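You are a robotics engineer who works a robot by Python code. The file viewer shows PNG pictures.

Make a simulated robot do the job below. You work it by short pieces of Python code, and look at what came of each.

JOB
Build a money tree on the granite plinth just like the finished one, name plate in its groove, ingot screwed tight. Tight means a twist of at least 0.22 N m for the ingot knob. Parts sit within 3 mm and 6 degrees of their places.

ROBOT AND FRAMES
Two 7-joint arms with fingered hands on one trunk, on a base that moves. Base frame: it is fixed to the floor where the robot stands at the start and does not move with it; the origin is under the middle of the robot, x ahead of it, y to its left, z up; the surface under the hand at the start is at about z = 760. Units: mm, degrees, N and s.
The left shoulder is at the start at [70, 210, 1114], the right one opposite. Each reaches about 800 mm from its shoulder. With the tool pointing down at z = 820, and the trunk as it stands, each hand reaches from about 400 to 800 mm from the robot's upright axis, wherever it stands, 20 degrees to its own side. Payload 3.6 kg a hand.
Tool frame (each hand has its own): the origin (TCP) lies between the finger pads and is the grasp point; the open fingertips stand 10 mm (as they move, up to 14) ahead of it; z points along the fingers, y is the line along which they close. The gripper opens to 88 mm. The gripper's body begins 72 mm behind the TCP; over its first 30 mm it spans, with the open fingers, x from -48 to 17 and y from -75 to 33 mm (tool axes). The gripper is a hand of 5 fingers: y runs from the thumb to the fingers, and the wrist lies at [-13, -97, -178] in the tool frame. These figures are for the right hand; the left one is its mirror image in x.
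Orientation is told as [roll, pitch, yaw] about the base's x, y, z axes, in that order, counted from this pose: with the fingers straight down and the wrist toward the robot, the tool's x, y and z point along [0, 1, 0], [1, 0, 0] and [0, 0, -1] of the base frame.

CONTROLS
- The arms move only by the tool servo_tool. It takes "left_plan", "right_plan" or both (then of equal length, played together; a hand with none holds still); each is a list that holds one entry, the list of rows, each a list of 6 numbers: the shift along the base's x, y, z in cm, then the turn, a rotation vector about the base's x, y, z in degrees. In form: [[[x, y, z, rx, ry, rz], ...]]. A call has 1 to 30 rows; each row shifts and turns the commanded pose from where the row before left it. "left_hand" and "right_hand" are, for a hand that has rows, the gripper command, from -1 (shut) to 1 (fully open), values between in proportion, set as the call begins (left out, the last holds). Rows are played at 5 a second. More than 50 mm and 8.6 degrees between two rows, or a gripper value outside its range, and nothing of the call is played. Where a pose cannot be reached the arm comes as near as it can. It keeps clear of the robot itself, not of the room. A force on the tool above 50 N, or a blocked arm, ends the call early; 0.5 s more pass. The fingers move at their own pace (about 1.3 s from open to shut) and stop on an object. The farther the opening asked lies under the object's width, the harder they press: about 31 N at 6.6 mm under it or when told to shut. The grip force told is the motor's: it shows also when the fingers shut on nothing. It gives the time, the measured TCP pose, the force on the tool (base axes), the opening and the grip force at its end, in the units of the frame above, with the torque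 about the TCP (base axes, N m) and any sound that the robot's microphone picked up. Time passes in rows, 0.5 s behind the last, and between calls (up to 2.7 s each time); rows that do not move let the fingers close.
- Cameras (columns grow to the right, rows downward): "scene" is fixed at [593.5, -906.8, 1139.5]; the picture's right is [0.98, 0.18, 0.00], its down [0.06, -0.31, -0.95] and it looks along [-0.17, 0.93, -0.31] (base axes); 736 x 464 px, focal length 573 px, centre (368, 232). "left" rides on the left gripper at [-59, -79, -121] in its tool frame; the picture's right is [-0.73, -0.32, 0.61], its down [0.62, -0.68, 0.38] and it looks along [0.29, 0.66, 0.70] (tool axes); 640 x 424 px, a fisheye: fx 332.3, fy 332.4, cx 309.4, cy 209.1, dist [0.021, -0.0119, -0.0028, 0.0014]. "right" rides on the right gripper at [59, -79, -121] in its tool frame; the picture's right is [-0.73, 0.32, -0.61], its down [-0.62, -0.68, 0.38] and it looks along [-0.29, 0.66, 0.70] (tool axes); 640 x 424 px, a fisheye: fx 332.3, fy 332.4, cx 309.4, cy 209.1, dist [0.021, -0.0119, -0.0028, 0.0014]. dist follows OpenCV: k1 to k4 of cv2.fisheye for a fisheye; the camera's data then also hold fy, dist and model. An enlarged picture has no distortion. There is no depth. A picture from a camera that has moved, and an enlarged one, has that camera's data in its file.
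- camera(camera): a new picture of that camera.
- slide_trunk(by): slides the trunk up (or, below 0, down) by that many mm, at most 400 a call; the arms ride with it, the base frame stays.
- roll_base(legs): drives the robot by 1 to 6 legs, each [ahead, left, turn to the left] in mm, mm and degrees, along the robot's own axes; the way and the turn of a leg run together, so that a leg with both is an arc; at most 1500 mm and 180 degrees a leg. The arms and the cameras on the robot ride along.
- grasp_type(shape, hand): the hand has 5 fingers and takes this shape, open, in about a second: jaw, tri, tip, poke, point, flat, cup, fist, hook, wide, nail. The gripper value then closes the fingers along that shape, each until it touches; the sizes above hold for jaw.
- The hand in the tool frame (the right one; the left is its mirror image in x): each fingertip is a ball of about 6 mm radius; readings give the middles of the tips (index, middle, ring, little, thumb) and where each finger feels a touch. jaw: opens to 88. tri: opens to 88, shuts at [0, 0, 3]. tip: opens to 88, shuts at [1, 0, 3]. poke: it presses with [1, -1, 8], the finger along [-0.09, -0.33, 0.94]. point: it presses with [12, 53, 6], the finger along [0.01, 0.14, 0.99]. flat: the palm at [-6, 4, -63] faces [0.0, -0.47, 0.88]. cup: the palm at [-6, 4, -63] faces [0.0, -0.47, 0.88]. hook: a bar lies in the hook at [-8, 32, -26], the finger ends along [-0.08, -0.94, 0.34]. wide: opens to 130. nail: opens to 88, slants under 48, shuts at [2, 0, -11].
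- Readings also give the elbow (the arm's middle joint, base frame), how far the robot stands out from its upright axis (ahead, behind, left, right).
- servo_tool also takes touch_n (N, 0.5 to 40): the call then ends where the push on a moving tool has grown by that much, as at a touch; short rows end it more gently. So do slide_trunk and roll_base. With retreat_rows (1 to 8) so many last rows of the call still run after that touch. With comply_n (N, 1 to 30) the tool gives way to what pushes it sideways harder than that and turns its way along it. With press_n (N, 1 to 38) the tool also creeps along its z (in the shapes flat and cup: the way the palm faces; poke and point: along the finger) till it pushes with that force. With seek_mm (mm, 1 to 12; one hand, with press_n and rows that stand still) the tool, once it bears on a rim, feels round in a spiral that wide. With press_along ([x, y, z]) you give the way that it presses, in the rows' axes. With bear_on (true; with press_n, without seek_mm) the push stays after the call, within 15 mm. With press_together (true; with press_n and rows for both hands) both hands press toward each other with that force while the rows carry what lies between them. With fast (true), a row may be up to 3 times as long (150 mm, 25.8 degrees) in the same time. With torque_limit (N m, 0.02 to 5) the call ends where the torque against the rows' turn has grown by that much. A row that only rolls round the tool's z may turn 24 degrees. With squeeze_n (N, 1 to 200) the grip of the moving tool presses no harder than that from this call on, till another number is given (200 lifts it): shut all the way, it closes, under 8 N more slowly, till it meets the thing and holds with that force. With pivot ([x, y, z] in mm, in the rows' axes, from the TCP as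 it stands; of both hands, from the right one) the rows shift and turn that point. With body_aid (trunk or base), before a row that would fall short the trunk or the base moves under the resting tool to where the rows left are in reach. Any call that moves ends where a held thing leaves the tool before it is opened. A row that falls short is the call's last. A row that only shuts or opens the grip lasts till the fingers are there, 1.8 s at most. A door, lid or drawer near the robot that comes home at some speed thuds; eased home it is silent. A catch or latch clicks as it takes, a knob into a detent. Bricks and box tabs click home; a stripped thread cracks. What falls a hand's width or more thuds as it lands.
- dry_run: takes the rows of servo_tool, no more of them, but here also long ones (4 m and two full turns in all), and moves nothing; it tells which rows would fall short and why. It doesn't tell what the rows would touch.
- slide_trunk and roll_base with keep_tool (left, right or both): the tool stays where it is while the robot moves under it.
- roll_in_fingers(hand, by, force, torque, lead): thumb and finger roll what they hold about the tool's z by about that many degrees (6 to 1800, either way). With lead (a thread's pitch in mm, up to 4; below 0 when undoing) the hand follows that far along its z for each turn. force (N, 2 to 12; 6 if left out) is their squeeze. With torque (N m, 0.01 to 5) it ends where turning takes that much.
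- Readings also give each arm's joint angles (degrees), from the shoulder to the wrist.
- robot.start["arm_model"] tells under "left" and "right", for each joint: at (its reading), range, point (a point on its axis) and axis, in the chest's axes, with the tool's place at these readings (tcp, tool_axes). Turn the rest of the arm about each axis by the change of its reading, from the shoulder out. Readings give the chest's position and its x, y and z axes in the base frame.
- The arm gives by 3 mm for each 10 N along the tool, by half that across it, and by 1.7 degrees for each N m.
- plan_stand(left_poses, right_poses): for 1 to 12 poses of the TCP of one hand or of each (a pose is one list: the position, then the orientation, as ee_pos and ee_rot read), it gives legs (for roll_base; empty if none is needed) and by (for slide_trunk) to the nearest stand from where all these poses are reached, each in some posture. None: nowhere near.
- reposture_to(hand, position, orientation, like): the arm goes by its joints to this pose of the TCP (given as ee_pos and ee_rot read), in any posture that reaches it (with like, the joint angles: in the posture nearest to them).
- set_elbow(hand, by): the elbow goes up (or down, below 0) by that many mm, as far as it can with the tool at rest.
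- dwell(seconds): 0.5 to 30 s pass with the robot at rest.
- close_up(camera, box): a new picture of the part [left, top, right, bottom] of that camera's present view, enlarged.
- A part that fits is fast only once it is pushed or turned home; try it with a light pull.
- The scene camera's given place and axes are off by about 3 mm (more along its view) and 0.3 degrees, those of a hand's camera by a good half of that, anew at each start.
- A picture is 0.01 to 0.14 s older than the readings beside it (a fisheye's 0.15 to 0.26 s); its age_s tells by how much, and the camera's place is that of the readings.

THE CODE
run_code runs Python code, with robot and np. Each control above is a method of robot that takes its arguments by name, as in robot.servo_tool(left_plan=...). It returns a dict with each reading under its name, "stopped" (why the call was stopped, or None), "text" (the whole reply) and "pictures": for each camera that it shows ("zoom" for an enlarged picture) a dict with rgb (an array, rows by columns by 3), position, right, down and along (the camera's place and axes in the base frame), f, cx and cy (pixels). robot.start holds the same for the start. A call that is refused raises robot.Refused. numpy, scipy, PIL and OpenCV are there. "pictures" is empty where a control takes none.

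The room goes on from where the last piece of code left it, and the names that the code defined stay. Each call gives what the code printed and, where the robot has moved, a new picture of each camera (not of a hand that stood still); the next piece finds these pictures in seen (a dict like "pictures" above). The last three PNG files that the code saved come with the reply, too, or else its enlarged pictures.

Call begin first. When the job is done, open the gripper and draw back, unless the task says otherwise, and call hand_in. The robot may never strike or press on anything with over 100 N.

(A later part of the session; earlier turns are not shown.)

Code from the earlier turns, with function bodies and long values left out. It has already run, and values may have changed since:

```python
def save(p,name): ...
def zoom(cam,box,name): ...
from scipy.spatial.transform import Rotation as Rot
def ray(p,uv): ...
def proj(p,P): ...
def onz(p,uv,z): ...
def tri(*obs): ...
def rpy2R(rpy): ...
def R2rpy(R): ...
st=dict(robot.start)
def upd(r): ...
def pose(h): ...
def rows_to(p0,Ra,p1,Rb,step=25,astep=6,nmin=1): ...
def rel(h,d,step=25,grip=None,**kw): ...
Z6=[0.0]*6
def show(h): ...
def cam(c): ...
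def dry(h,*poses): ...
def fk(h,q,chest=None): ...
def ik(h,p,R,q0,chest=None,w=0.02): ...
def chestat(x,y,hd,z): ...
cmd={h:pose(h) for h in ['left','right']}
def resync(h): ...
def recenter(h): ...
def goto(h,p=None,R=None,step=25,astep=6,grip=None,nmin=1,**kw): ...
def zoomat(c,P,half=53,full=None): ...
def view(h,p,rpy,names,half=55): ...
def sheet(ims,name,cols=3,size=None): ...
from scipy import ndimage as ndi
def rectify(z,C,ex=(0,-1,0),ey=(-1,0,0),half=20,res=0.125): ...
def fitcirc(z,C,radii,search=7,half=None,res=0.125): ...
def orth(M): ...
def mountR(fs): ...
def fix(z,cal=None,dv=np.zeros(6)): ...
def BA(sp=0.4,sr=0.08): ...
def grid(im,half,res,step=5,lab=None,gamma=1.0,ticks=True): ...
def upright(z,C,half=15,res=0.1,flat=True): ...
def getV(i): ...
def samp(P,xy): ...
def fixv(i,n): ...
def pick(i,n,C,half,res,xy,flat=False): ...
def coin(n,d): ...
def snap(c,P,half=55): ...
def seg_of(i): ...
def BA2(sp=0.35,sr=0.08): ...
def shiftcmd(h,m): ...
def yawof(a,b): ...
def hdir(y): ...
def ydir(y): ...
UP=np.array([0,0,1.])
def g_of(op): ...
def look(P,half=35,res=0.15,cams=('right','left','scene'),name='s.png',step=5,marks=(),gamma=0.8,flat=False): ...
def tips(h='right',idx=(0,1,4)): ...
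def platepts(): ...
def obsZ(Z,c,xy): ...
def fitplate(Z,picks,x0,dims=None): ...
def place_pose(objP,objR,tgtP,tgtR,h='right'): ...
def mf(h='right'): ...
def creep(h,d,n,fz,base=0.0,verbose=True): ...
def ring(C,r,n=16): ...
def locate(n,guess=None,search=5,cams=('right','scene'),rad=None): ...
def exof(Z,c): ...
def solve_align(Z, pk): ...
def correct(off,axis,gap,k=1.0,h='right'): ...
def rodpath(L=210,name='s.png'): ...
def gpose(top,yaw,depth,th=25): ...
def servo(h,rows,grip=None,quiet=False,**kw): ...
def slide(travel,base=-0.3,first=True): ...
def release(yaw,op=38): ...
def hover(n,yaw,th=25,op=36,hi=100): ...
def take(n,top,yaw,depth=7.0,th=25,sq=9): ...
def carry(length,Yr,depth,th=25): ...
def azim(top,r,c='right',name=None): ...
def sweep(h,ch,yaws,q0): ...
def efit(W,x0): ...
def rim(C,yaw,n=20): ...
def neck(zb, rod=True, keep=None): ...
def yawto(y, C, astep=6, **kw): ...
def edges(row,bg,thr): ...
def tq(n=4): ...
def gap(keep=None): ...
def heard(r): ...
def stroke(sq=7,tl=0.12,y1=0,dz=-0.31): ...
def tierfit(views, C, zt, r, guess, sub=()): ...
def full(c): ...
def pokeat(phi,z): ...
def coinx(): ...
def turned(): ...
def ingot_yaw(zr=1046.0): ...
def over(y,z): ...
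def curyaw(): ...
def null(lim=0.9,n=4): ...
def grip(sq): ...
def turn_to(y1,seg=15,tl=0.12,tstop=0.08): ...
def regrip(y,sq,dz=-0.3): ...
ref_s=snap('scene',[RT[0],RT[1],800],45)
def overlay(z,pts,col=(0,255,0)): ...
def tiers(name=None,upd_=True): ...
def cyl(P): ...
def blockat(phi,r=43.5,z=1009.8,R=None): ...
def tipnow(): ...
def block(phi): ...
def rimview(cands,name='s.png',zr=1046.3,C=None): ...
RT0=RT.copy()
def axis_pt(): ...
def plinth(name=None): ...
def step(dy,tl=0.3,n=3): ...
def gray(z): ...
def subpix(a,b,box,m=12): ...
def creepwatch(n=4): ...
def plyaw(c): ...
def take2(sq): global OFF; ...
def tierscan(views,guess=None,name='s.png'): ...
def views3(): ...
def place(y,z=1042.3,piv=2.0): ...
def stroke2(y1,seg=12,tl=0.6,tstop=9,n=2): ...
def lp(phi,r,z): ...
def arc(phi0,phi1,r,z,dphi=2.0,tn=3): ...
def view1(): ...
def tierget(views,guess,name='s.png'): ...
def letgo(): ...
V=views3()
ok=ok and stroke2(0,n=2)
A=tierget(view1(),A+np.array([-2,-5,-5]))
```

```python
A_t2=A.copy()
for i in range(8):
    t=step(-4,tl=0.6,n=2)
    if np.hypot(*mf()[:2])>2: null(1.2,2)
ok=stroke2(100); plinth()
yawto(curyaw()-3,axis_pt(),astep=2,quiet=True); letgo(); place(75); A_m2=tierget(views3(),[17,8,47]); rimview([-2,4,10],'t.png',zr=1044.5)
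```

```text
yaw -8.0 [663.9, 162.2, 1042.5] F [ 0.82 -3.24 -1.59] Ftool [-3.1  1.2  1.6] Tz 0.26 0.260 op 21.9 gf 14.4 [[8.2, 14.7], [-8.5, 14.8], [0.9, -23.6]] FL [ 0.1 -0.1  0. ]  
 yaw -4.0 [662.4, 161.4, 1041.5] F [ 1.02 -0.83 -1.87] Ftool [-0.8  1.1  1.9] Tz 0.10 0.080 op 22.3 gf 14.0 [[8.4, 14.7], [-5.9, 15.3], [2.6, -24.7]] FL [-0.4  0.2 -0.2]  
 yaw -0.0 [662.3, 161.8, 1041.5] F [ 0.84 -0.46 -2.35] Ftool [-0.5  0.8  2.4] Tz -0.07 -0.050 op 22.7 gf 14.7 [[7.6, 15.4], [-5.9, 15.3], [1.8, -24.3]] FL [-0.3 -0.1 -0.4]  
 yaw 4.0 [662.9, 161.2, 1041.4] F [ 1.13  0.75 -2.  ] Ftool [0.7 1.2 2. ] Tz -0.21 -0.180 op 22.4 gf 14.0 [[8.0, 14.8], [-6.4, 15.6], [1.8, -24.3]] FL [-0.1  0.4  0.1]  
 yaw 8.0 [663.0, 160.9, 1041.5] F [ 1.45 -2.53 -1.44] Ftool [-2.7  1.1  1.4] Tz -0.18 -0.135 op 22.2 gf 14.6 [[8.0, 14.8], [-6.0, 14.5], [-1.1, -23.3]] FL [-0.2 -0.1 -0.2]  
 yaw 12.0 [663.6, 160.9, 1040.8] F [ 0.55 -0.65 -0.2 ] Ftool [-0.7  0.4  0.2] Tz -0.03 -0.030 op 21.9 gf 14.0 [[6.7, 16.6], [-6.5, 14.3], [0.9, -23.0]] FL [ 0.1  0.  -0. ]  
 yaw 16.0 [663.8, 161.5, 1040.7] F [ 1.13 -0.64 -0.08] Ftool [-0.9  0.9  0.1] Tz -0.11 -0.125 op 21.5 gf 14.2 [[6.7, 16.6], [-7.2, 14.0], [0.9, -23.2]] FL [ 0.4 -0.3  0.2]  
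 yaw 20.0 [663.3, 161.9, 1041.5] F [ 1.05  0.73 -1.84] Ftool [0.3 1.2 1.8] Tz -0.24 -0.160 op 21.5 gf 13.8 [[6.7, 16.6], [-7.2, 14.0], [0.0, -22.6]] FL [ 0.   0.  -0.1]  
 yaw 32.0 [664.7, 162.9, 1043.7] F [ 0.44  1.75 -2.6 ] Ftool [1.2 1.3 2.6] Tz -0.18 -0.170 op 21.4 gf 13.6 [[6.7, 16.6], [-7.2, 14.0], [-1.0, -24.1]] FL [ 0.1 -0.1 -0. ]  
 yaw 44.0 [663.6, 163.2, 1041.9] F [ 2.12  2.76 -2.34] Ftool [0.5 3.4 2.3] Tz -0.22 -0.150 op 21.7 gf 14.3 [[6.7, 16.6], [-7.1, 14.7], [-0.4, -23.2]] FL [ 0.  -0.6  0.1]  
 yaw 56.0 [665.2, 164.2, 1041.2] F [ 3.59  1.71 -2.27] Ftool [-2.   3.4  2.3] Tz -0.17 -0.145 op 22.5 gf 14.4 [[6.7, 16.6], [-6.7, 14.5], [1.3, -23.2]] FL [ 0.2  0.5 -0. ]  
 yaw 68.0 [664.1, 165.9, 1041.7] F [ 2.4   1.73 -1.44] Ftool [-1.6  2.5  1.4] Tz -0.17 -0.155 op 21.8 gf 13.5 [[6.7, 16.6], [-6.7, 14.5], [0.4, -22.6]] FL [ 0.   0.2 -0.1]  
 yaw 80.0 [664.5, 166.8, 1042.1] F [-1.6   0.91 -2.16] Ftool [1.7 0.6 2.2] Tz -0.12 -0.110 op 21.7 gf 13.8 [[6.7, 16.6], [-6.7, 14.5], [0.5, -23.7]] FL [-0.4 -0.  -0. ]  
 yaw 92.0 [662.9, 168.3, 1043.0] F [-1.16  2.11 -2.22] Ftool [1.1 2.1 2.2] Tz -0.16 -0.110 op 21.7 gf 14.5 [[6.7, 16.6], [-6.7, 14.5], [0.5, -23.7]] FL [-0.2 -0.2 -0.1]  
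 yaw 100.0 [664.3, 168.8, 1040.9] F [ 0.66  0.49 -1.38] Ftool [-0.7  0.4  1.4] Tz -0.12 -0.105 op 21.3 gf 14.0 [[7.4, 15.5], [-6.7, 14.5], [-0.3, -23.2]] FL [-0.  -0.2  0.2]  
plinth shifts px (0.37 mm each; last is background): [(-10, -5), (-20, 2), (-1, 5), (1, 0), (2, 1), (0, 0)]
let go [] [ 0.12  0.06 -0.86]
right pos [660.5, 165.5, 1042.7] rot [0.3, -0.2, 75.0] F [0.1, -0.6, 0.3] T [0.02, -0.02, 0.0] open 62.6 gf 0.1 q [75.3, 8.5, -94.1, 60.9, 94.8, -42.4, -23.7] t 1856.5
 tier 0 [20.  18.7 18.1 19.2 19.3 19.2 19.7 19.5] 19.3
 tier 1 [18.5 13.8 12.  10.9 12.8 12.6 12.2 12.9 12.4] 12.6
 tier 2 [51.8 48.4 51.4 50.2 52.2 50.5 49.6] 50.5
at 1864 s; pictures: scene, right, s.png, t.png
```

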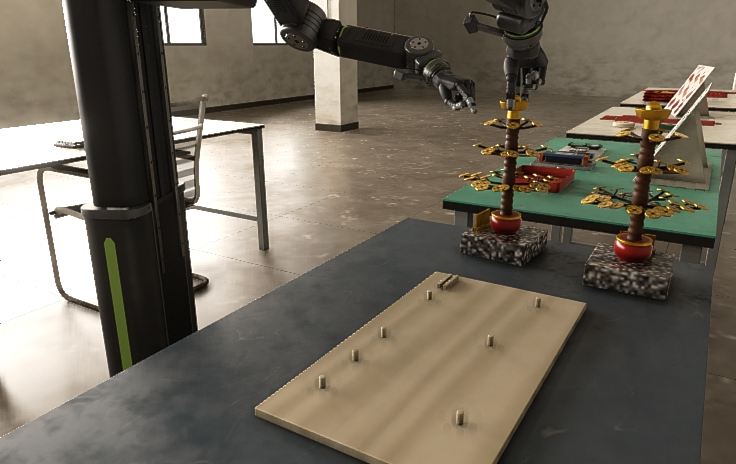

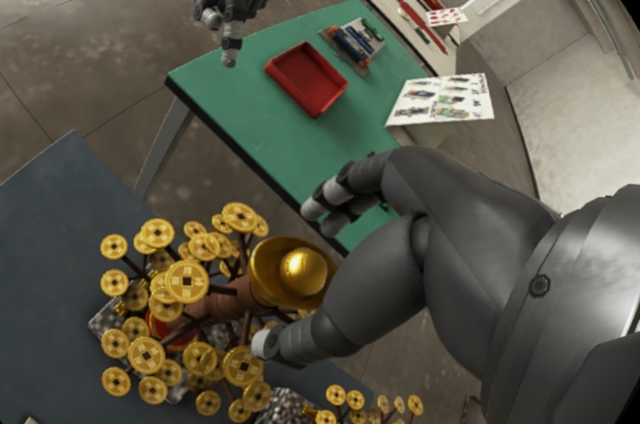

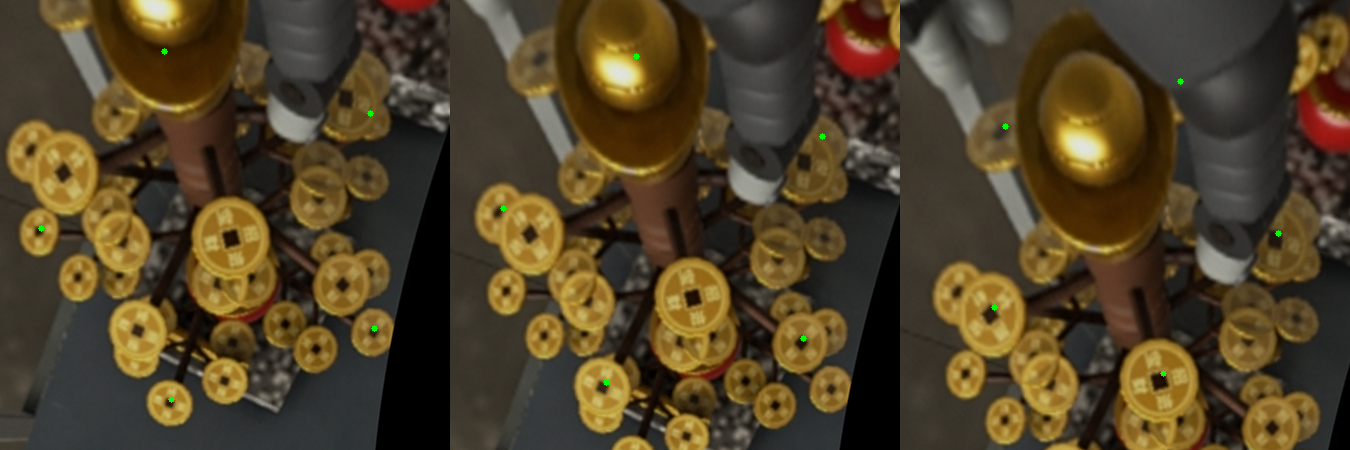

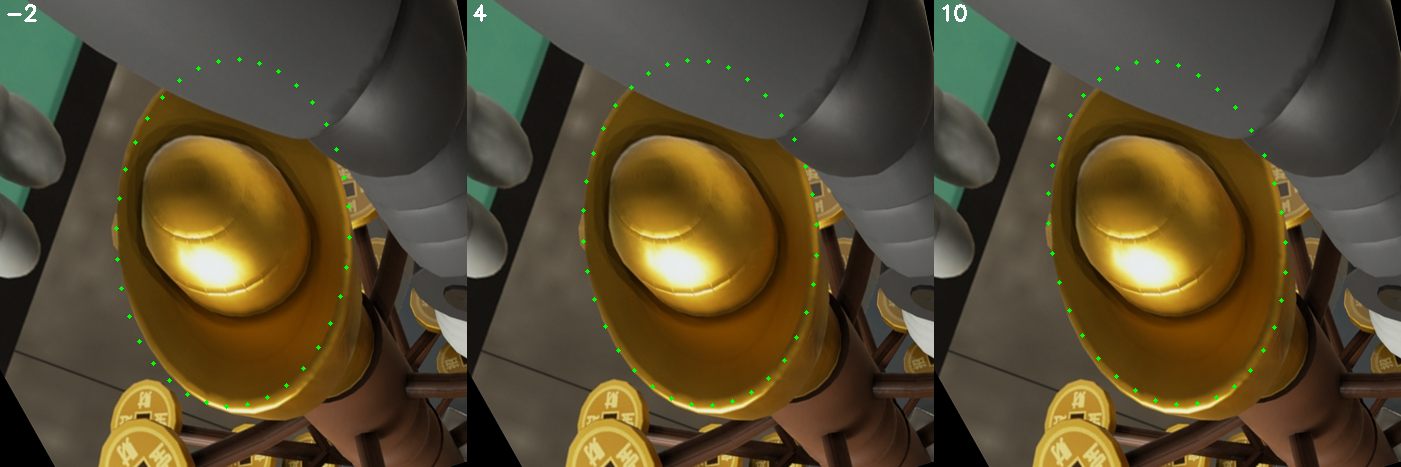

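```python
place(50)
t=dry('left',lp(140,150,1000),lp(178,130,964),lp(180,67,962.5),lp(142,67,962.5),lp(146,130,980))['text']; print(t[:200])
if t.startswith('every'):
    goto('left',*lp(140,160,1000),step=15,astep=4,quiet=True); goto('left',*lp(160,150,975),step=15,astep=4,quiet=True); goto('left',*lp(180,130,964),step=15,astep=4,quiet=True)
    r=goto('left',*lp(180,66,962.5),step=5,touch_n=3); print(r['stopped']); upd(robot.dwell(seconds=0.5)); print(tipnow(),mf('left'))
    ok=arc(180,160,66,962.5,tn=4); A=tierget(view1(),[16,4,42]); plinth(); rimview([-6,0,7],'t.png',zr=1044.5)
```

```text
right pos [661.6, 166.0, 1041.7] rot [0.4, -0.1, 49.7] F [-0.1, -0.4, -0.3] T [0.01, -0.03, 0.02] open 62.6 gf 0.0 q [82.7, 9.2, -106.7, 71.9, 69.4, -36.7, 31.3] t 1868.6
every row is in reach
left fingertips at the last pose, as now bent (base frame): [[552.0, 238.0, 981.0], [499.0, 291.0, 1005.0], [503.0, 304.0, 1008.0], [506.0, 314.0, 1012.0], [521.0, 252.0, 993.0]]
None
[ 66.3 178.3 964.5] [-0.1   0.22  0.15]
arc to 160 stopped in row 10 (left hand): the force on the tool changed by as much as was asked; the commanded pose now lies on the row's line, as far along as the tool got [] [ 65.2 165.2 963.7] [-0.96 -1.95  0.43]
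 tier 0 [18.9 18.5 17.9] 18.5
 tier 1 [-3.3  7.6] 2.1
 tier 2 [48.7 46.1] 47.4
plinth shifts px (0.37 mm each; last is background): [(-10, -5), (-20, 2), (-1, 5), (1, 0), (2, 1), (0, 0)]
at 1880 s; pictures: scene, right, left, s.png, t.png
```

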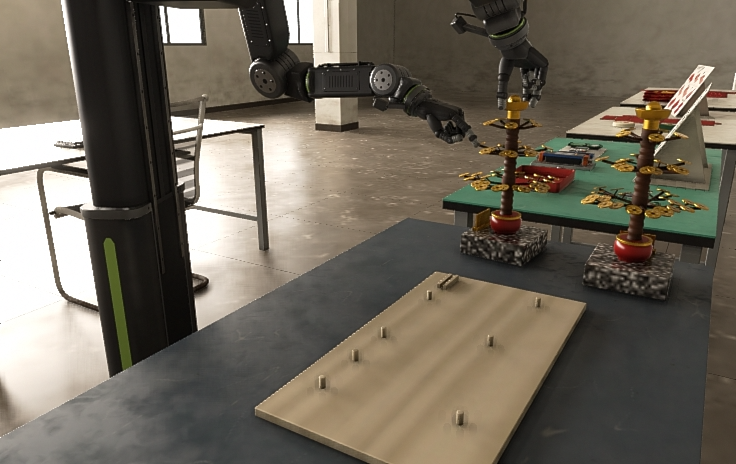

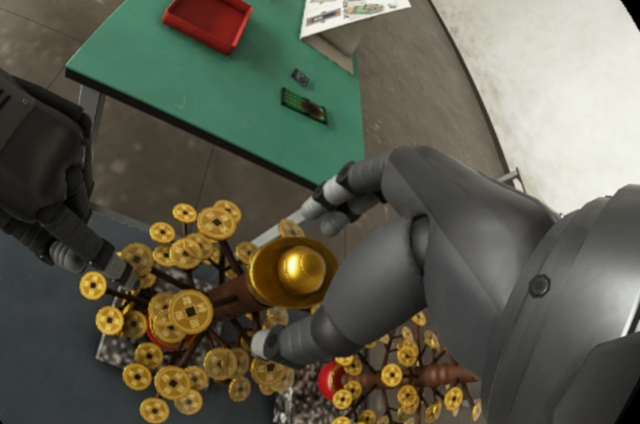

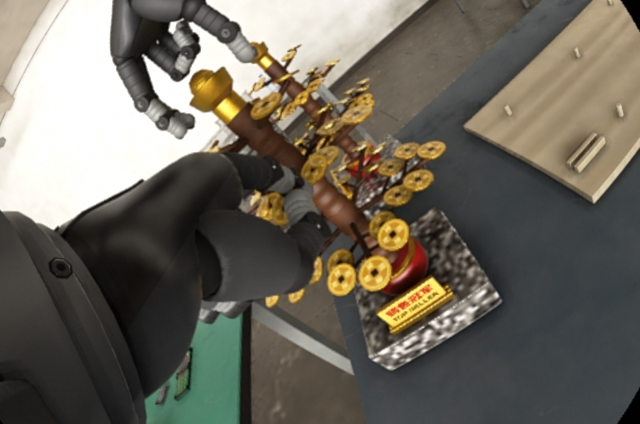

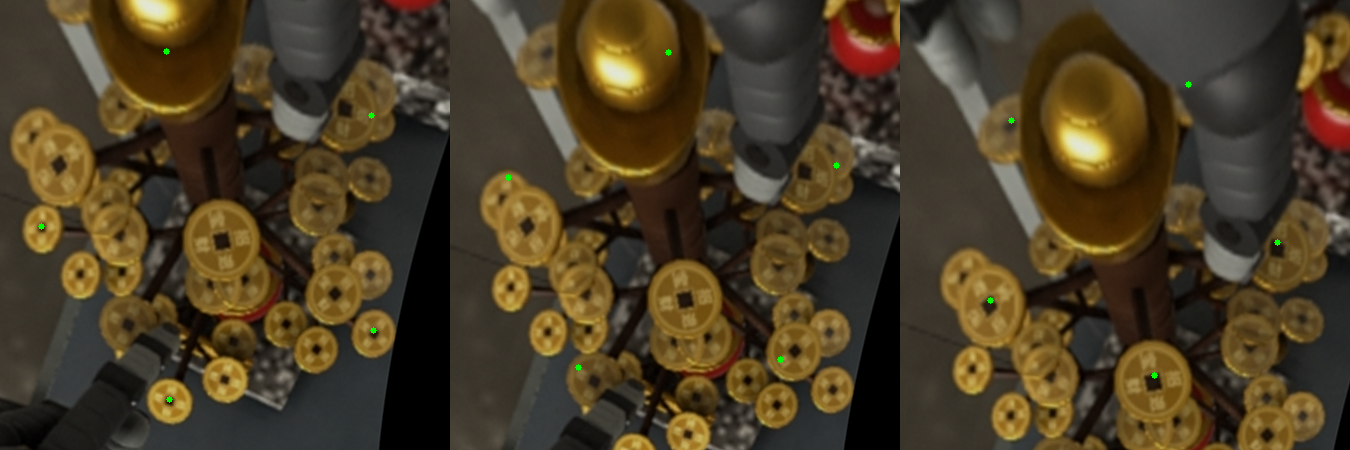

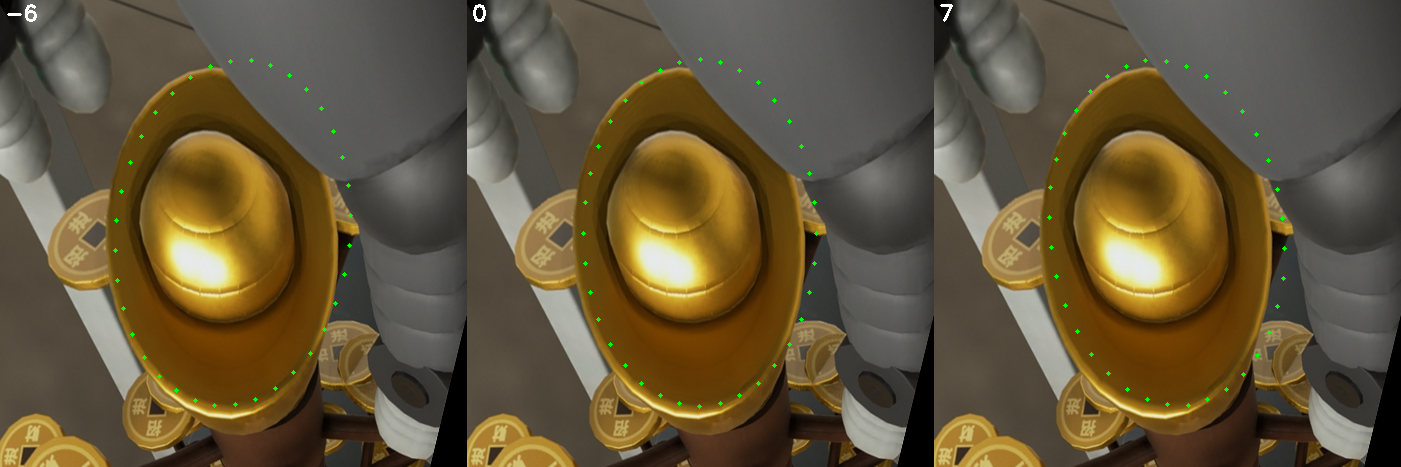

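```python
resync('left'); goto('left',*lp(174,68,963),step=3,quiet=True); goto('left',*lp(176,135,970),step=12,quiet=True); goto('left',*lp(150,160,1000),step=15,astep=4,quiet=True); goto('left',*lp(120,170,1010),step=15,astep=4,quiet=True)
A_m3=tierget(views3(),[18.5,9,47.4])
place(4,piv=3); take2(10)
ok=stroke2(88); plinth()
letgo(); place(75); A_l2=tierget(views3(),A_m3+np.array([5.6,12.5,13.5])); rimview([76,83,90],'t.png',zr=1044.5)
```

```text
tier 0 [19.6 18.3 17.  19.1 18.3 18.2 17.7 17.7] 18.3
 tier 1 [ 8.7  7.2 10.1  8.5  7.8  8.7  8.2  7.4  8.6] 8.5
 tier 2 [48.9 45.6 48.2 45.9 48.2 45.9 45.1] 45.9
right pos [663.7, 166.0, 1043.4] rot [0.4, 0.0, 3.7] F [-0.6, -0.2, 0.0] T [-0.02, -0.04, -0.02] open 62.6 gf 0.1 q [82.0, 0.7, -106.6, 71.8, 47.9, -65.4, 89.0] t 1902.2
tips [[7.0, 20.7], [-7.2, 21.7], [0.7, -33.2]] OFF [-1.14 -4.24 -0.01] F [-0.6   0.18  0.02] 40.4 [662.2, 165.9, 1042.4]
 yaw 16.0 [661.5, 167.4, 1042.1] F [-2.06  2.16  0.19] Ftool [ 2.6 -1.4 -0.2] Tz -0.11 -0.130 op 39.0 gf 10.0 [[7.0, 20.7], [-8.2, 22.9], [0.0, -32.5]] FL [ 0.2  0.2 -0.1]  
 yaw 28.0 [661.9, 167.9, 1042.3] F [0.18 0.63 0.03] Ftool [ 0.5  0.5 -0. ] Tz -0.12 -0.105 op 38.9 gf 10.3 [[7.1, 21.0], [-8.2, 22.9], [1.4, -31.6]] FL [ 0.1  0.1 -0.1]  
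 yaw 40.0 [661.1, 169.1, 1042.5] F [-1.68 -0.09 -0.19] Ftool [ 1.  -1.4  0.2] Tz -0.11 -0.075 op 38.5 gf 9.4 [[8.7, 20.5], [-7.0, 23.5], [0.5, -33.0]] FL [0.2 0.2 0.1]  
 yaw 52.0 [660.1, 169.8, 1043.1] F [-0.22 -1.68  0.34] Ftool [-0.9 -1.5 -0.4] Tz -0.09 -0.075 op 40.0 gf 9.8 [[8.7, 20.5], [-7.0, 23.5], [0.5, -32.9]] FL [0.3 0.2 0.2]  
 yaw 64.0 [659.3, 168.4, 1042.7] F [-0.47 -0.19  0.05] Ftool [ 0.3 -0.4 -0. ] Tz -0.04 -0.060 op 40.0 gf 9.7 [[8.7, 20.5], [-7.0, 23.5], [0.5, -32.9]] FL [-0.  -0.2 -0.1]  
 yaw 76.0 [659.1, 169.1, 1042.8] F [-0.02 -0.95 -0.17] Ftool [-0.2 -0.9  0.2] Tz -0.10 -0.045 op 38.4 gf 9.8 [[8.7, 20.5], [-7.0, 23.5], [1.6, -32.0]] FL [ 0.2  0.1 -0.2]  
 yaw 88.0 [657.4, 168.3, 1042.4] F [ 0.25 -2.61 -0.42] Ftool [-0.4 -2.6  0.4] Tz -0.06 -0.080 op 38.2 gf 10.0 [[7.3, 21.0], [-7.0, 23.5], [0.6, -33.3]] FL [-0.1 -0.2 -0.2]  
plinth shifts px (0.37 mm each; last is background): [(-10, -5), (-20, 2), (-1, 5), (1, 0), (2, 1), (0, 0)]
let go [] [ 0.    0.18 -0.66]
right pos [661.0, 166.1, 1041.7] rot [0.6, 0.0, 75.3] F [0.1, 0.6, -0.1] T [0.0, 0.0, -0.01] open 65.3 gf 0.2 q [77.9, 8.1, -98.3, 60.4, 99.8, -40.7, -24.9] t 1938.7
 tier 0 [24.3 23.4 23.5 24.  23.5 23.1 23.3] 23.5
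 tier 1 [20.5 22.8 21.5 21.3 22.6 21.2 21.5 20.6 20.8] 21.3
 tier 2 [61.2 60.  63.2 61.2 59.7 60.6 58.8] 60.6
at 1946 s; pictures: scene, right, left, s.png, t.png
```

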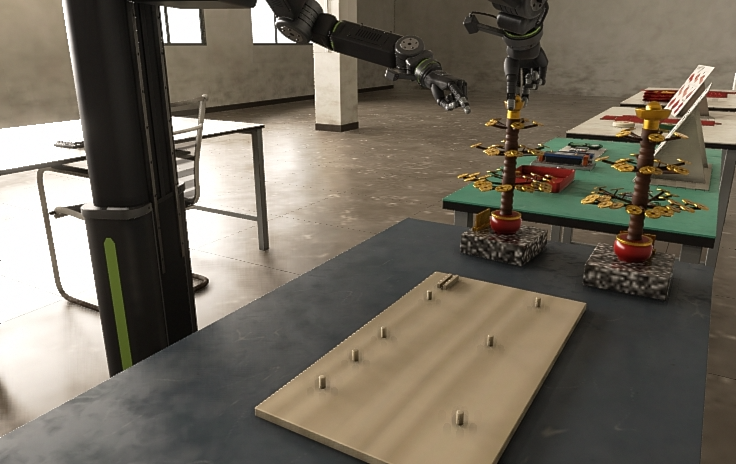

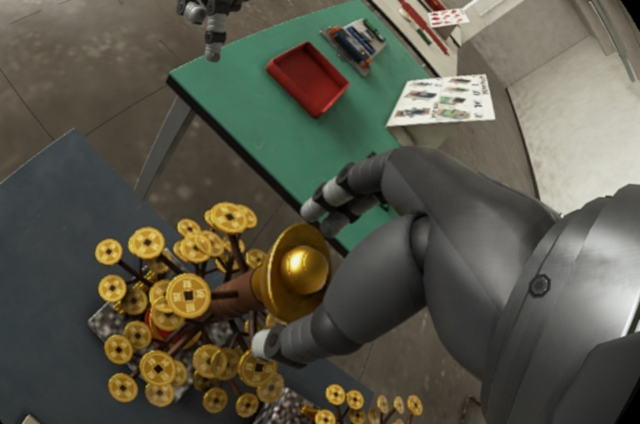

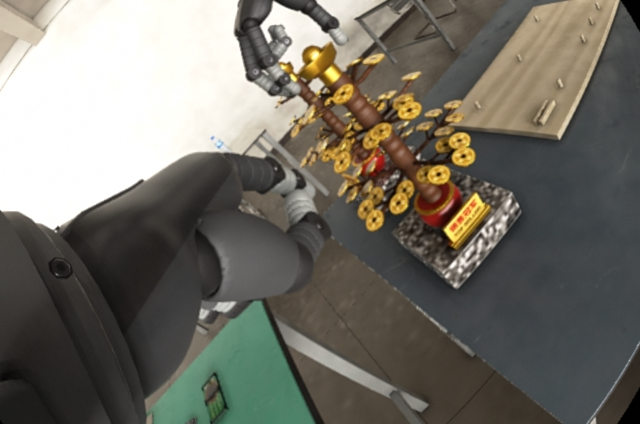

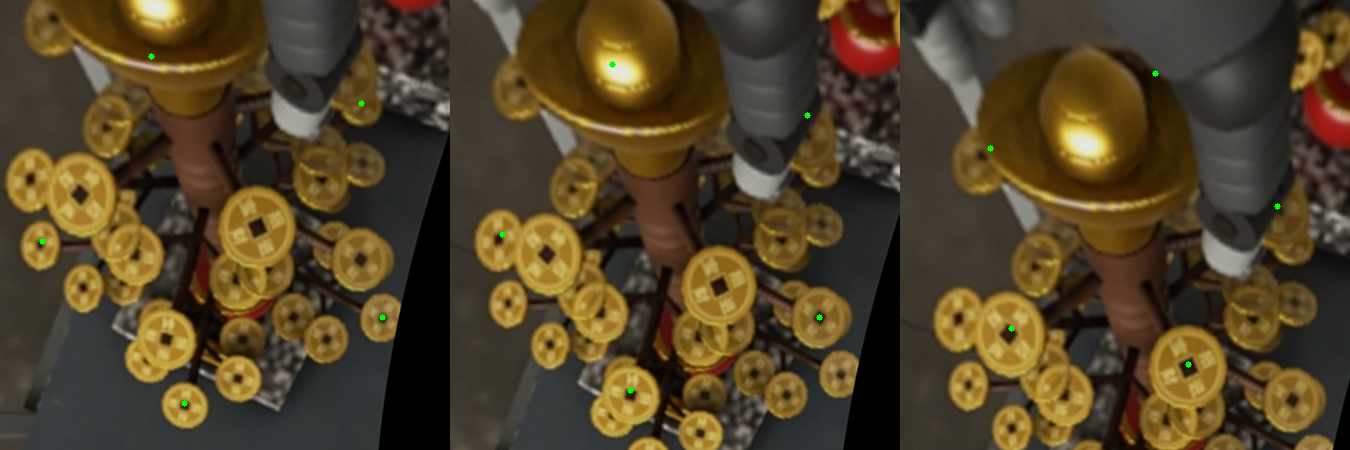

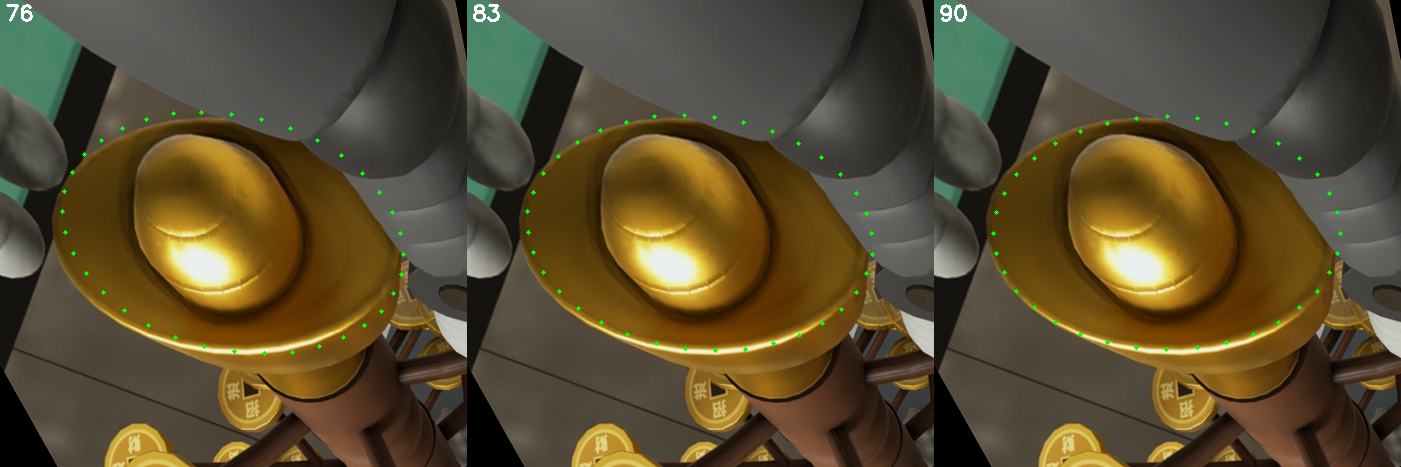

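```python
from scipy.optimize import least_squares
zr_=fix(ref_s); C0=np.array([657.8,165.9,0]); a0=np.radians(-20.0); ex_=np.array([np.cos(a0),np.sin(a0),0]); ey_=np.array([-np.sin(a0),np.cos(a0),0])
s_=np.linspace(-55,55,150); h_=np.linspace(768,797,40)
FP=np.concatenate([(C0-61.3*ey_+s_[:,None,None]*ex_+h_[None,:,None]*UP).reshape(-1,3),(C0+61.3*ex_+s_[::3,None,None]*ey_+h_[None,:,None]*UP).reshape(-1,3)])
def smp(g,zz,P): uv=proj(zz,P); return ndi.map_coordinates(g,[uv[:,1]-0.5,uv[:,0]-0.5],order=1)
PLX=[1.5,-2,-7]
def plinthpose():
    z=fix(snap('scene',[RT0[0],RT0[1],800],45)); x=np.array(PLX,float)
    for sg in (3,1):
        g0=smp(ndi.gaussian_filter(gray(ref_s),sg),zr_,FP); g1=ndi.gaussian_filter(gray(z),sg)
        f=lambda x:smp(g1,z,(FP-C0)@Rot.from_euler('z',x[2],degrees=True).as_matrix().T+C0+[x[0],x[1],0])-g0
        x=least_squares(f,x,diff_step=None,x_scale=1.0,loss='soft_l1',f_scale=10).x
    PLX[:]=x; print('plinth dx,dy,turn',x.round(2),'rms',np.sqrt(np.mean(f(x)**2)).round(1),'tier targets',(np.array([70.3,34.3,70.3])+x[2]).round(1)); return x
plinthpose(); place(50)
goto('left',*lp(120,150,903),step=15,quiet=True); r=goto('left',*lp(120,91,902),step=5,touch_n=3); print(r['stopped'])
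ok=arc(120,100.3,91,902); A=tierget(view1(),[17.5,16,55])
```

```text
plinth dx,dy,turn [ 0.32 -0.56 -5.73] rms 5.9 tier targets [64.6 28.6 64.6]
right pos [661.4, 166.6, 1042.4] rot [0.5, 0.1, 50.3] F [-0.7, 0.1, 1.0] T [-0.01, 0.02, -0.01] open 65.3 gf 0.1 q [88.0, 7.4, -114.8, 72.1, 75.3, -31.6, 33.0] t 1949.5
None
arc to 100.3 None [] [ 91.7 100.2 901.3] [ 0.22 -0.3   0.25]
 tier 0 [15.9 16.1] 16.0
 tier 1 [21.  16.2 14.3 14.1] 15.2
 tier 2 [56.7 54.1] 55.4
at 1959 s; pictures: scene, right, left, s.png
```

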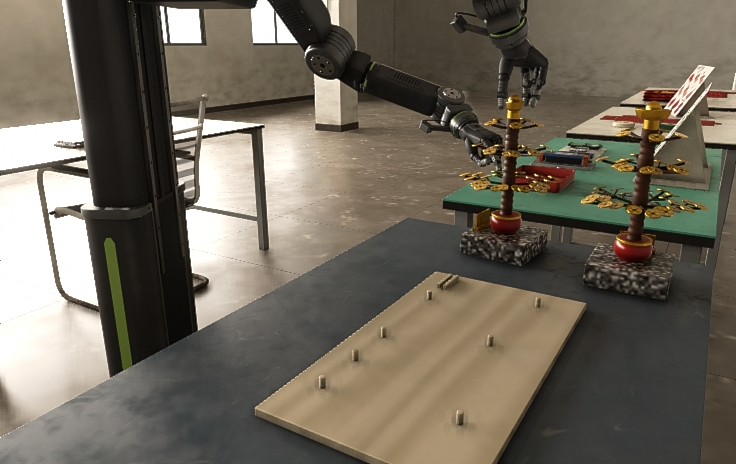

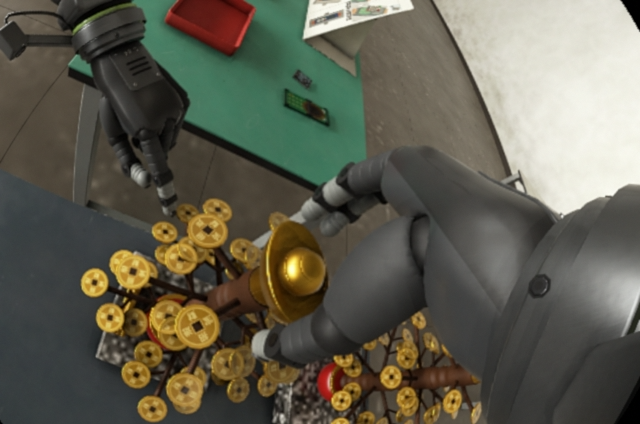

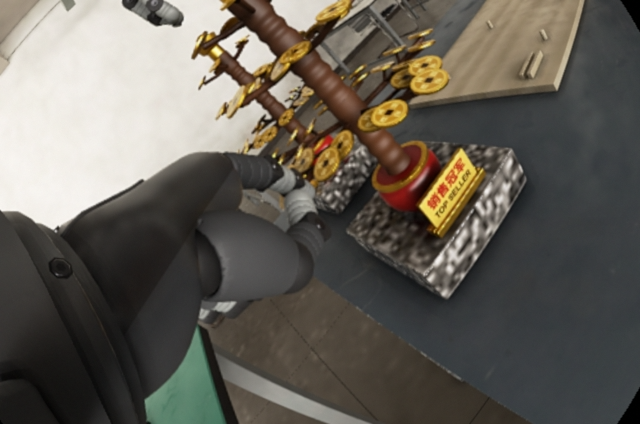

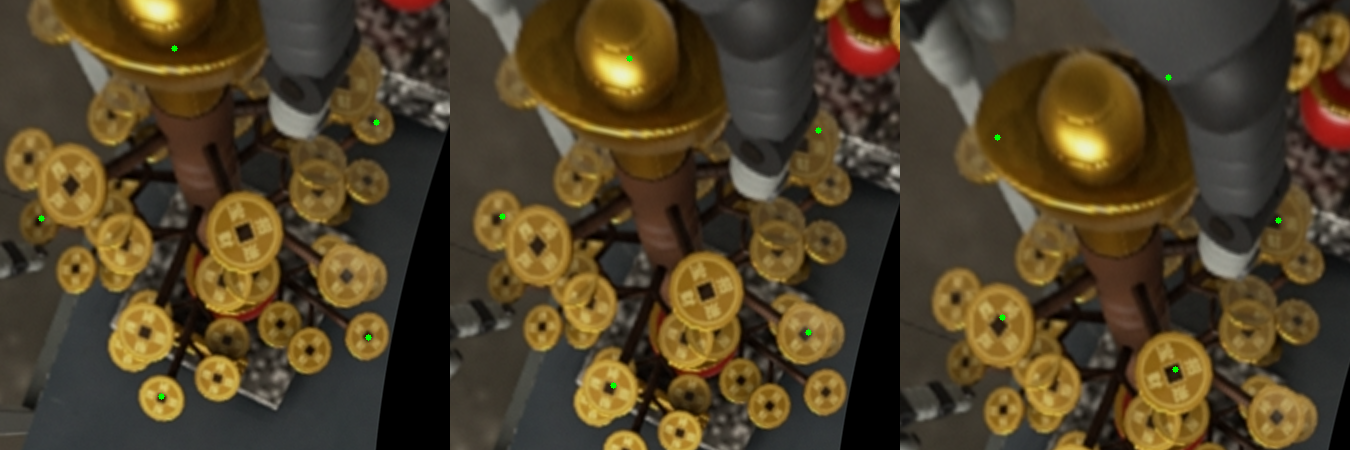

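```python
goto('left',*lp(106,93,902),step=4,quiet=True); goto('left',*lp(110,150,905),step=12,quiet=True); goto('left',*lp(115,150,1010),step=15,quiet=True)
A=tierget(views3(),A); place(50)
goto('left',*lp(140,130,1010),step=15,astep=4,quiet=True); goto('left',*lp(162,100,1009),step=12,astep=4,quiet=True)
r=goto('left',*lp(162,43,1008.5),step=4,touch_n=3); print(r['stopped'])
ok=arc(162,A[2]+72+21.5-(A[2]-49.6),43,1008.5); A=tierget(view1(),[16,13,50])
goto('left',*lp(152,45,1009),step=3,quiet=True); goto('left',*lp(152,130,1015),step=12,quiet=True); goto('left',*lp(120,170,1010),step=15,astep=4,quiet=True)
A_p2=tierget(views3(),A); plinthpose()
```

```text
tier 0 [17.3 16.9 16.7 17.3 16.6 16.3 17. ] 16.9
 tier 1 [21.  16.4 15.1 14.8 16.2 14.8 14.9 14.7 14.7 15.1] 15.0
 tier 2 [57.8 55.3 58.8 56.5 55.2 56.4 55.6] 56.4
right pos [660.9, 166.6, 1042.4] rot [0.5, 0.2, 50.2] F [0.1, 0.4, -0.4] T [-0.02, 0.04, -0.03] open 65.3 gf 0.1 q [87.9, 6.7, -116.3, 71.3, 75.6, -30.2, 33.7] t 1975.4
None
arc to 143.1 None [] [  44.   139.6 1010.3] [-0.33 -0.09 -0.15]
 tier 0 [16.1 16.3] 16.2
 tier 1 [11.4 11.3] 11.4
 tier 2 [46.2 45.7] 46.0
 tier 0 [16.4 16.7 16.6 16.1 16.5 16.5 15.7 15.8] 16.4
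 tier 1 [17.8 12.2 11.6 12.  11.6 11.8 11.2 10.6] 11.7
 tier 2 [48.  46.6 47.  46.4 47.5 45.3 45. ] 46.6
plinth dx,dy,turn [ 0.31 -0.57 -5.73] rms 6.1 tier targets [64.6 28.6 64.6]
at 1998 s; pictures: scene, right, left, s.png
```

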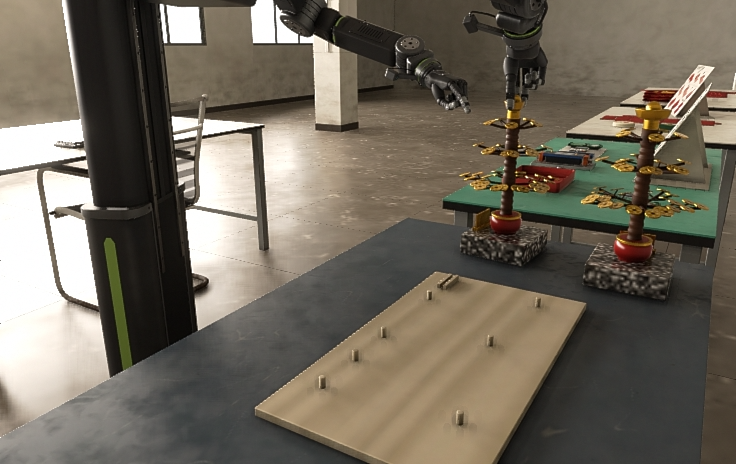

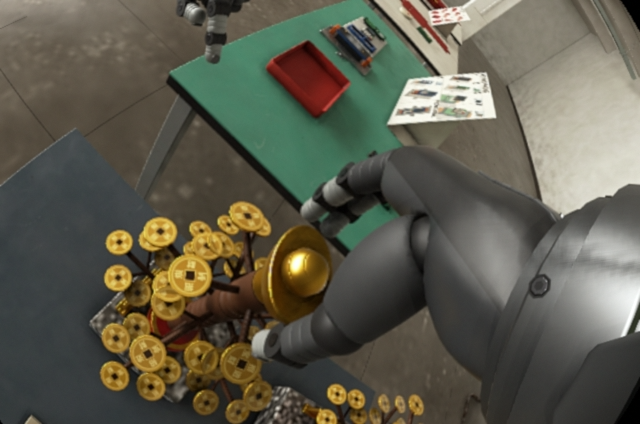

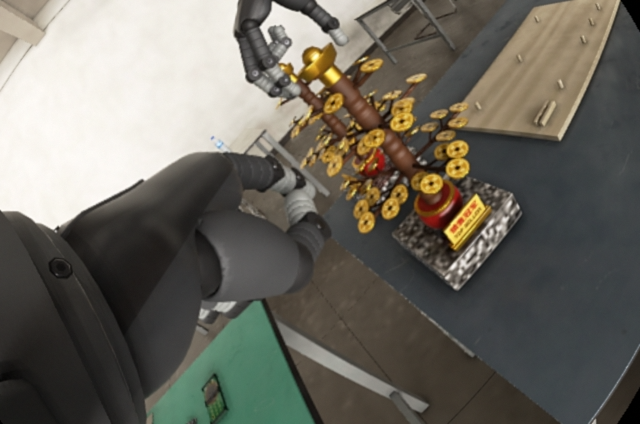

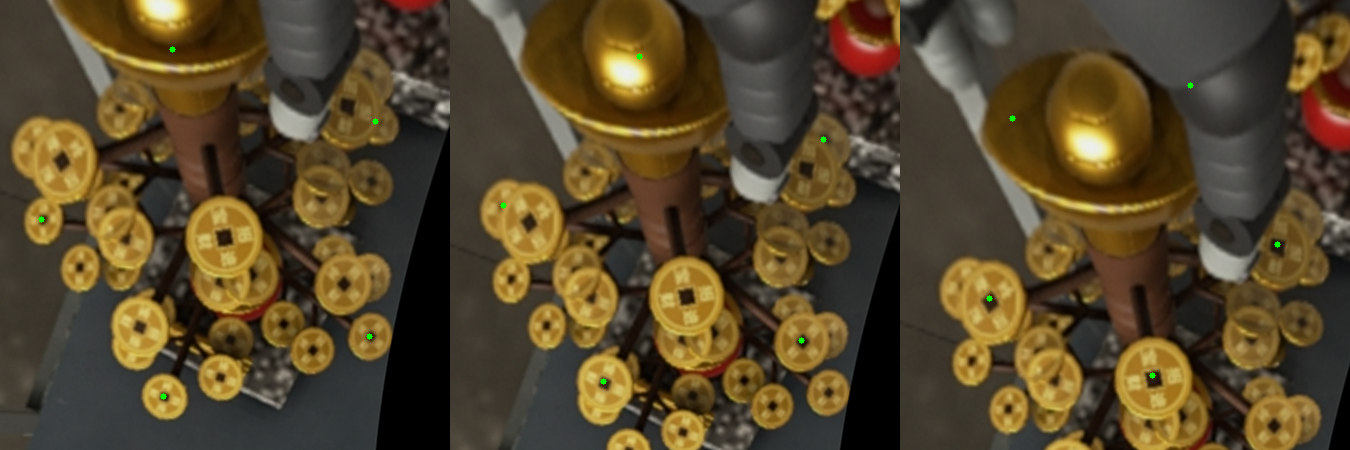

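```python
place(40)
goto('left',*lp(105,130,1010),step=15,astep=4,quiet=True); goto('left',*lp(88,90,1009),step=12,astep=4,quiet=True)
r=goto('left',*lp(87,43,1008.5),step=4,touch_n=3); print(r['stopped'])
ok=arc(87,101.5,43,1008.5); A=tierget(view1(),[16,13,50])
goto('left',*lp(93,45,1009),step=3,quiet=True); goto('left',*lp(100,120,1015),step=12,quiet=True); goto('left',*lp(120,180,1010),step=15,astep=4,quiet=True)
A_p2=tierget(views3(),A)
if np.all(np.abs(A_p2-np.array([17.6,11.9,49.6]))<3):
    place(83,piv=3); take2(10)
    ok=stroke2(-2); plinthpose()
    yawto(curyaw()+3,axis_pt(),astep=2,quiet=True); letgo(); place(25); A_h2=tierget(views3(),A_p2-np.array([5.7,13,13.4])); rimview([-2,4,10],'t.png',zr=1044.5)
```

```text
right pos [661.4, 165.6, 1042.7] rot [0.1, -0.3, 40.3] F [0.1, -0.2, 0.0] T [0.0, 0.01, -0.03] open 65.3 gf 0.1 q [88.0, 6.2, -116.3, 74.1, 62.6, -35.5, 54.2] t 2003.6
None
arc to 101.5 None [] [  43.9   98.5 1011.5] [0.27 0.29 0.54]
 tier 0 [16.4 16.2 16. ] 16.2
 tier 1 [ 7.2 12.6 11.7 11.6] 11.7
 tier 2 [47.  46.5] 46.7
 tier 0 [16.8 16.5 15.7 15.8 16.1 15.5 15.6 16.3] 15.9
 tier 1 [17.3 12.1 11.  11.4 11.2 12.1 11.1 11.2] 11.3
 tier 2 [48.1 46.5 46.1 46.6 46.6 45.4 46.1] 46.5
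at 2023 s; pictures: scene, left, s.png
```

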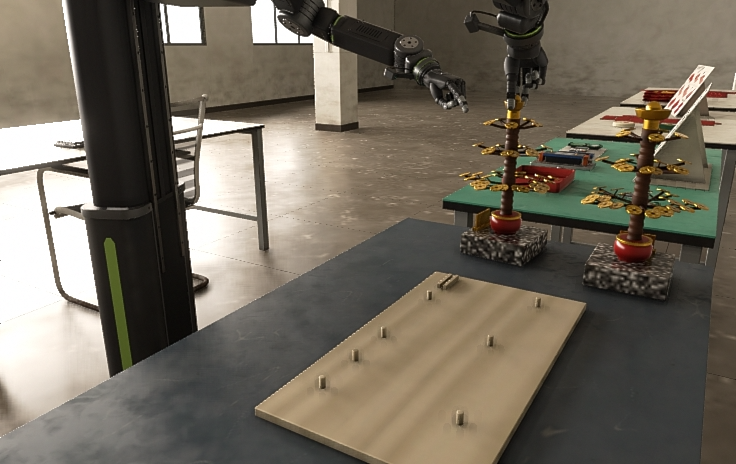

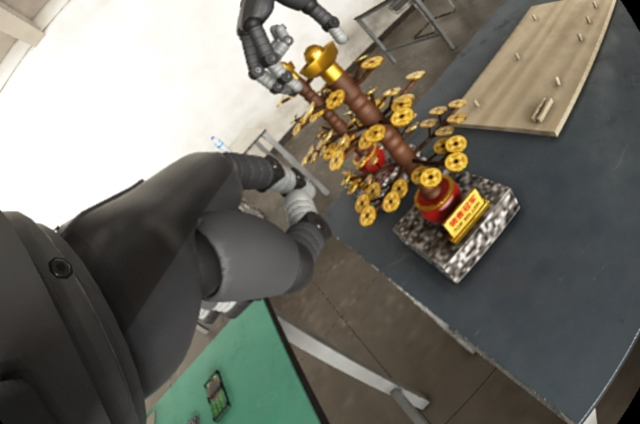

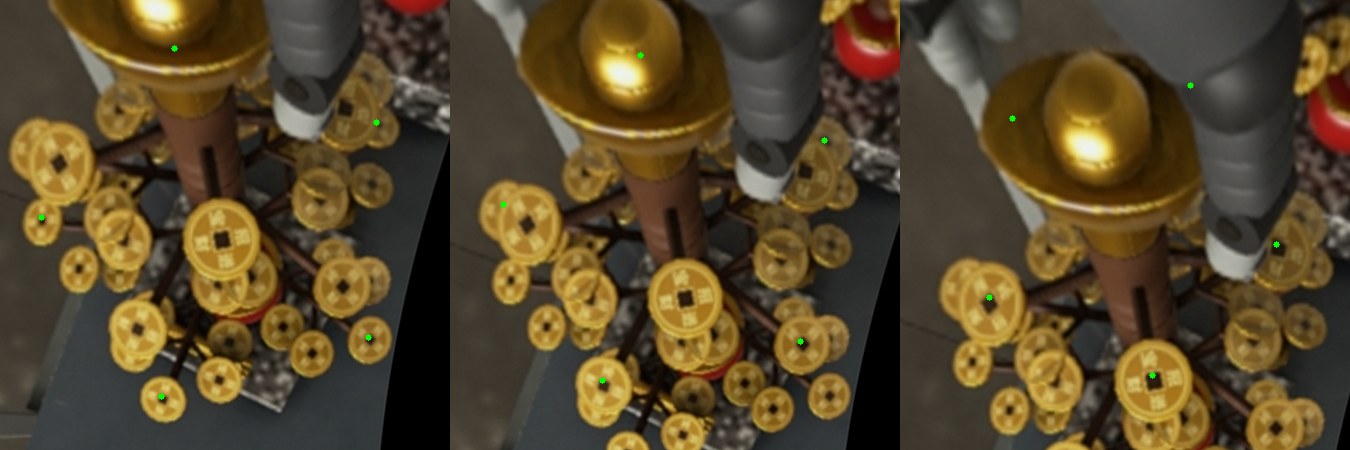

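```python
place(40); upd(robot.dwell(seconds=0.5)); resync('left')
goto('left',*lp(105,130,1010),step=15,astep=4,quiet=True); goto('left',*lp(90,90,1008),step=12,astep=4,quiet=True)
r=goto('left',*lp(89,43,1007.5),step=4,touch_n=3); print(r['stopped'])
ph=89
for ph1 in (99,101,103,105,107):
    arc(ph,ph1,43,1007.5); ph=ph1; A=tierget(view1(),[16,12,48])
    if A[2]>48.7: break
goto('left',*lp(93,45,1009),step=3,quiet=True); goto('left',*lp(100,120,1015),step=12,quiet=True); goto('left',*lp(120,180,1010),step=15,astep=4,quiet=True)
A_p2=tierget(views3(),A)
```

```text
right pos [660.6, 165.7, 1042.2] rot [0.3, -0.3, 40.3] F [-0.8, -0.3, -0.4] T [0.0, 0.0, 0.01] open 65.3 gf 0.1 q [88.2, 6.4, -116.1, 74.4, 62.6, -35.7, 54.2] t 2025.9
None
arc to 99 None [] [  43.7   99.1 1007.9] [0.68 0.04 0.34]
 tier 0 [16.6 16.6 16.2] 16.6
 tier 1 [ 8.2 12.8 12.1 11.9] 12.0
 tier 2 [47.3 47.1] 47.2
arc to 101 None [] [  44.9  101.2 1008. ] [ 1.01  0.1  -0.08]
 tier 0 [16.8 16.6 16.2] 16.6
 tier 1 [ 8.2 12.4 12.1] 12.1
 tier 2 [47.8 47.4] 47.6
arc to 103 None [] [  45.5  103.1 1006.6] [ 2.    0.77 -0.23]
 tier 0 [17.3 17.2 16.6] 17.2
 tier 1 [ 8.2 11.9 13.4 13. ] 12.4
 tier 2 [49.5 48.7] 49.1
 tier 0 [17.1 17.7 17.5 16.9 17.  16.1 16.  17. ] 17.0
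 tier 1 [19.  13.8 13.6 13.5 13.3 13.3 11.9 13.  14.7] 13.5
 tier 2 [49.5 48.6 49.  48.7 48.4 47.2 47.  49.4] 48.7
at 2050 s; pictures: scene, s.png
```

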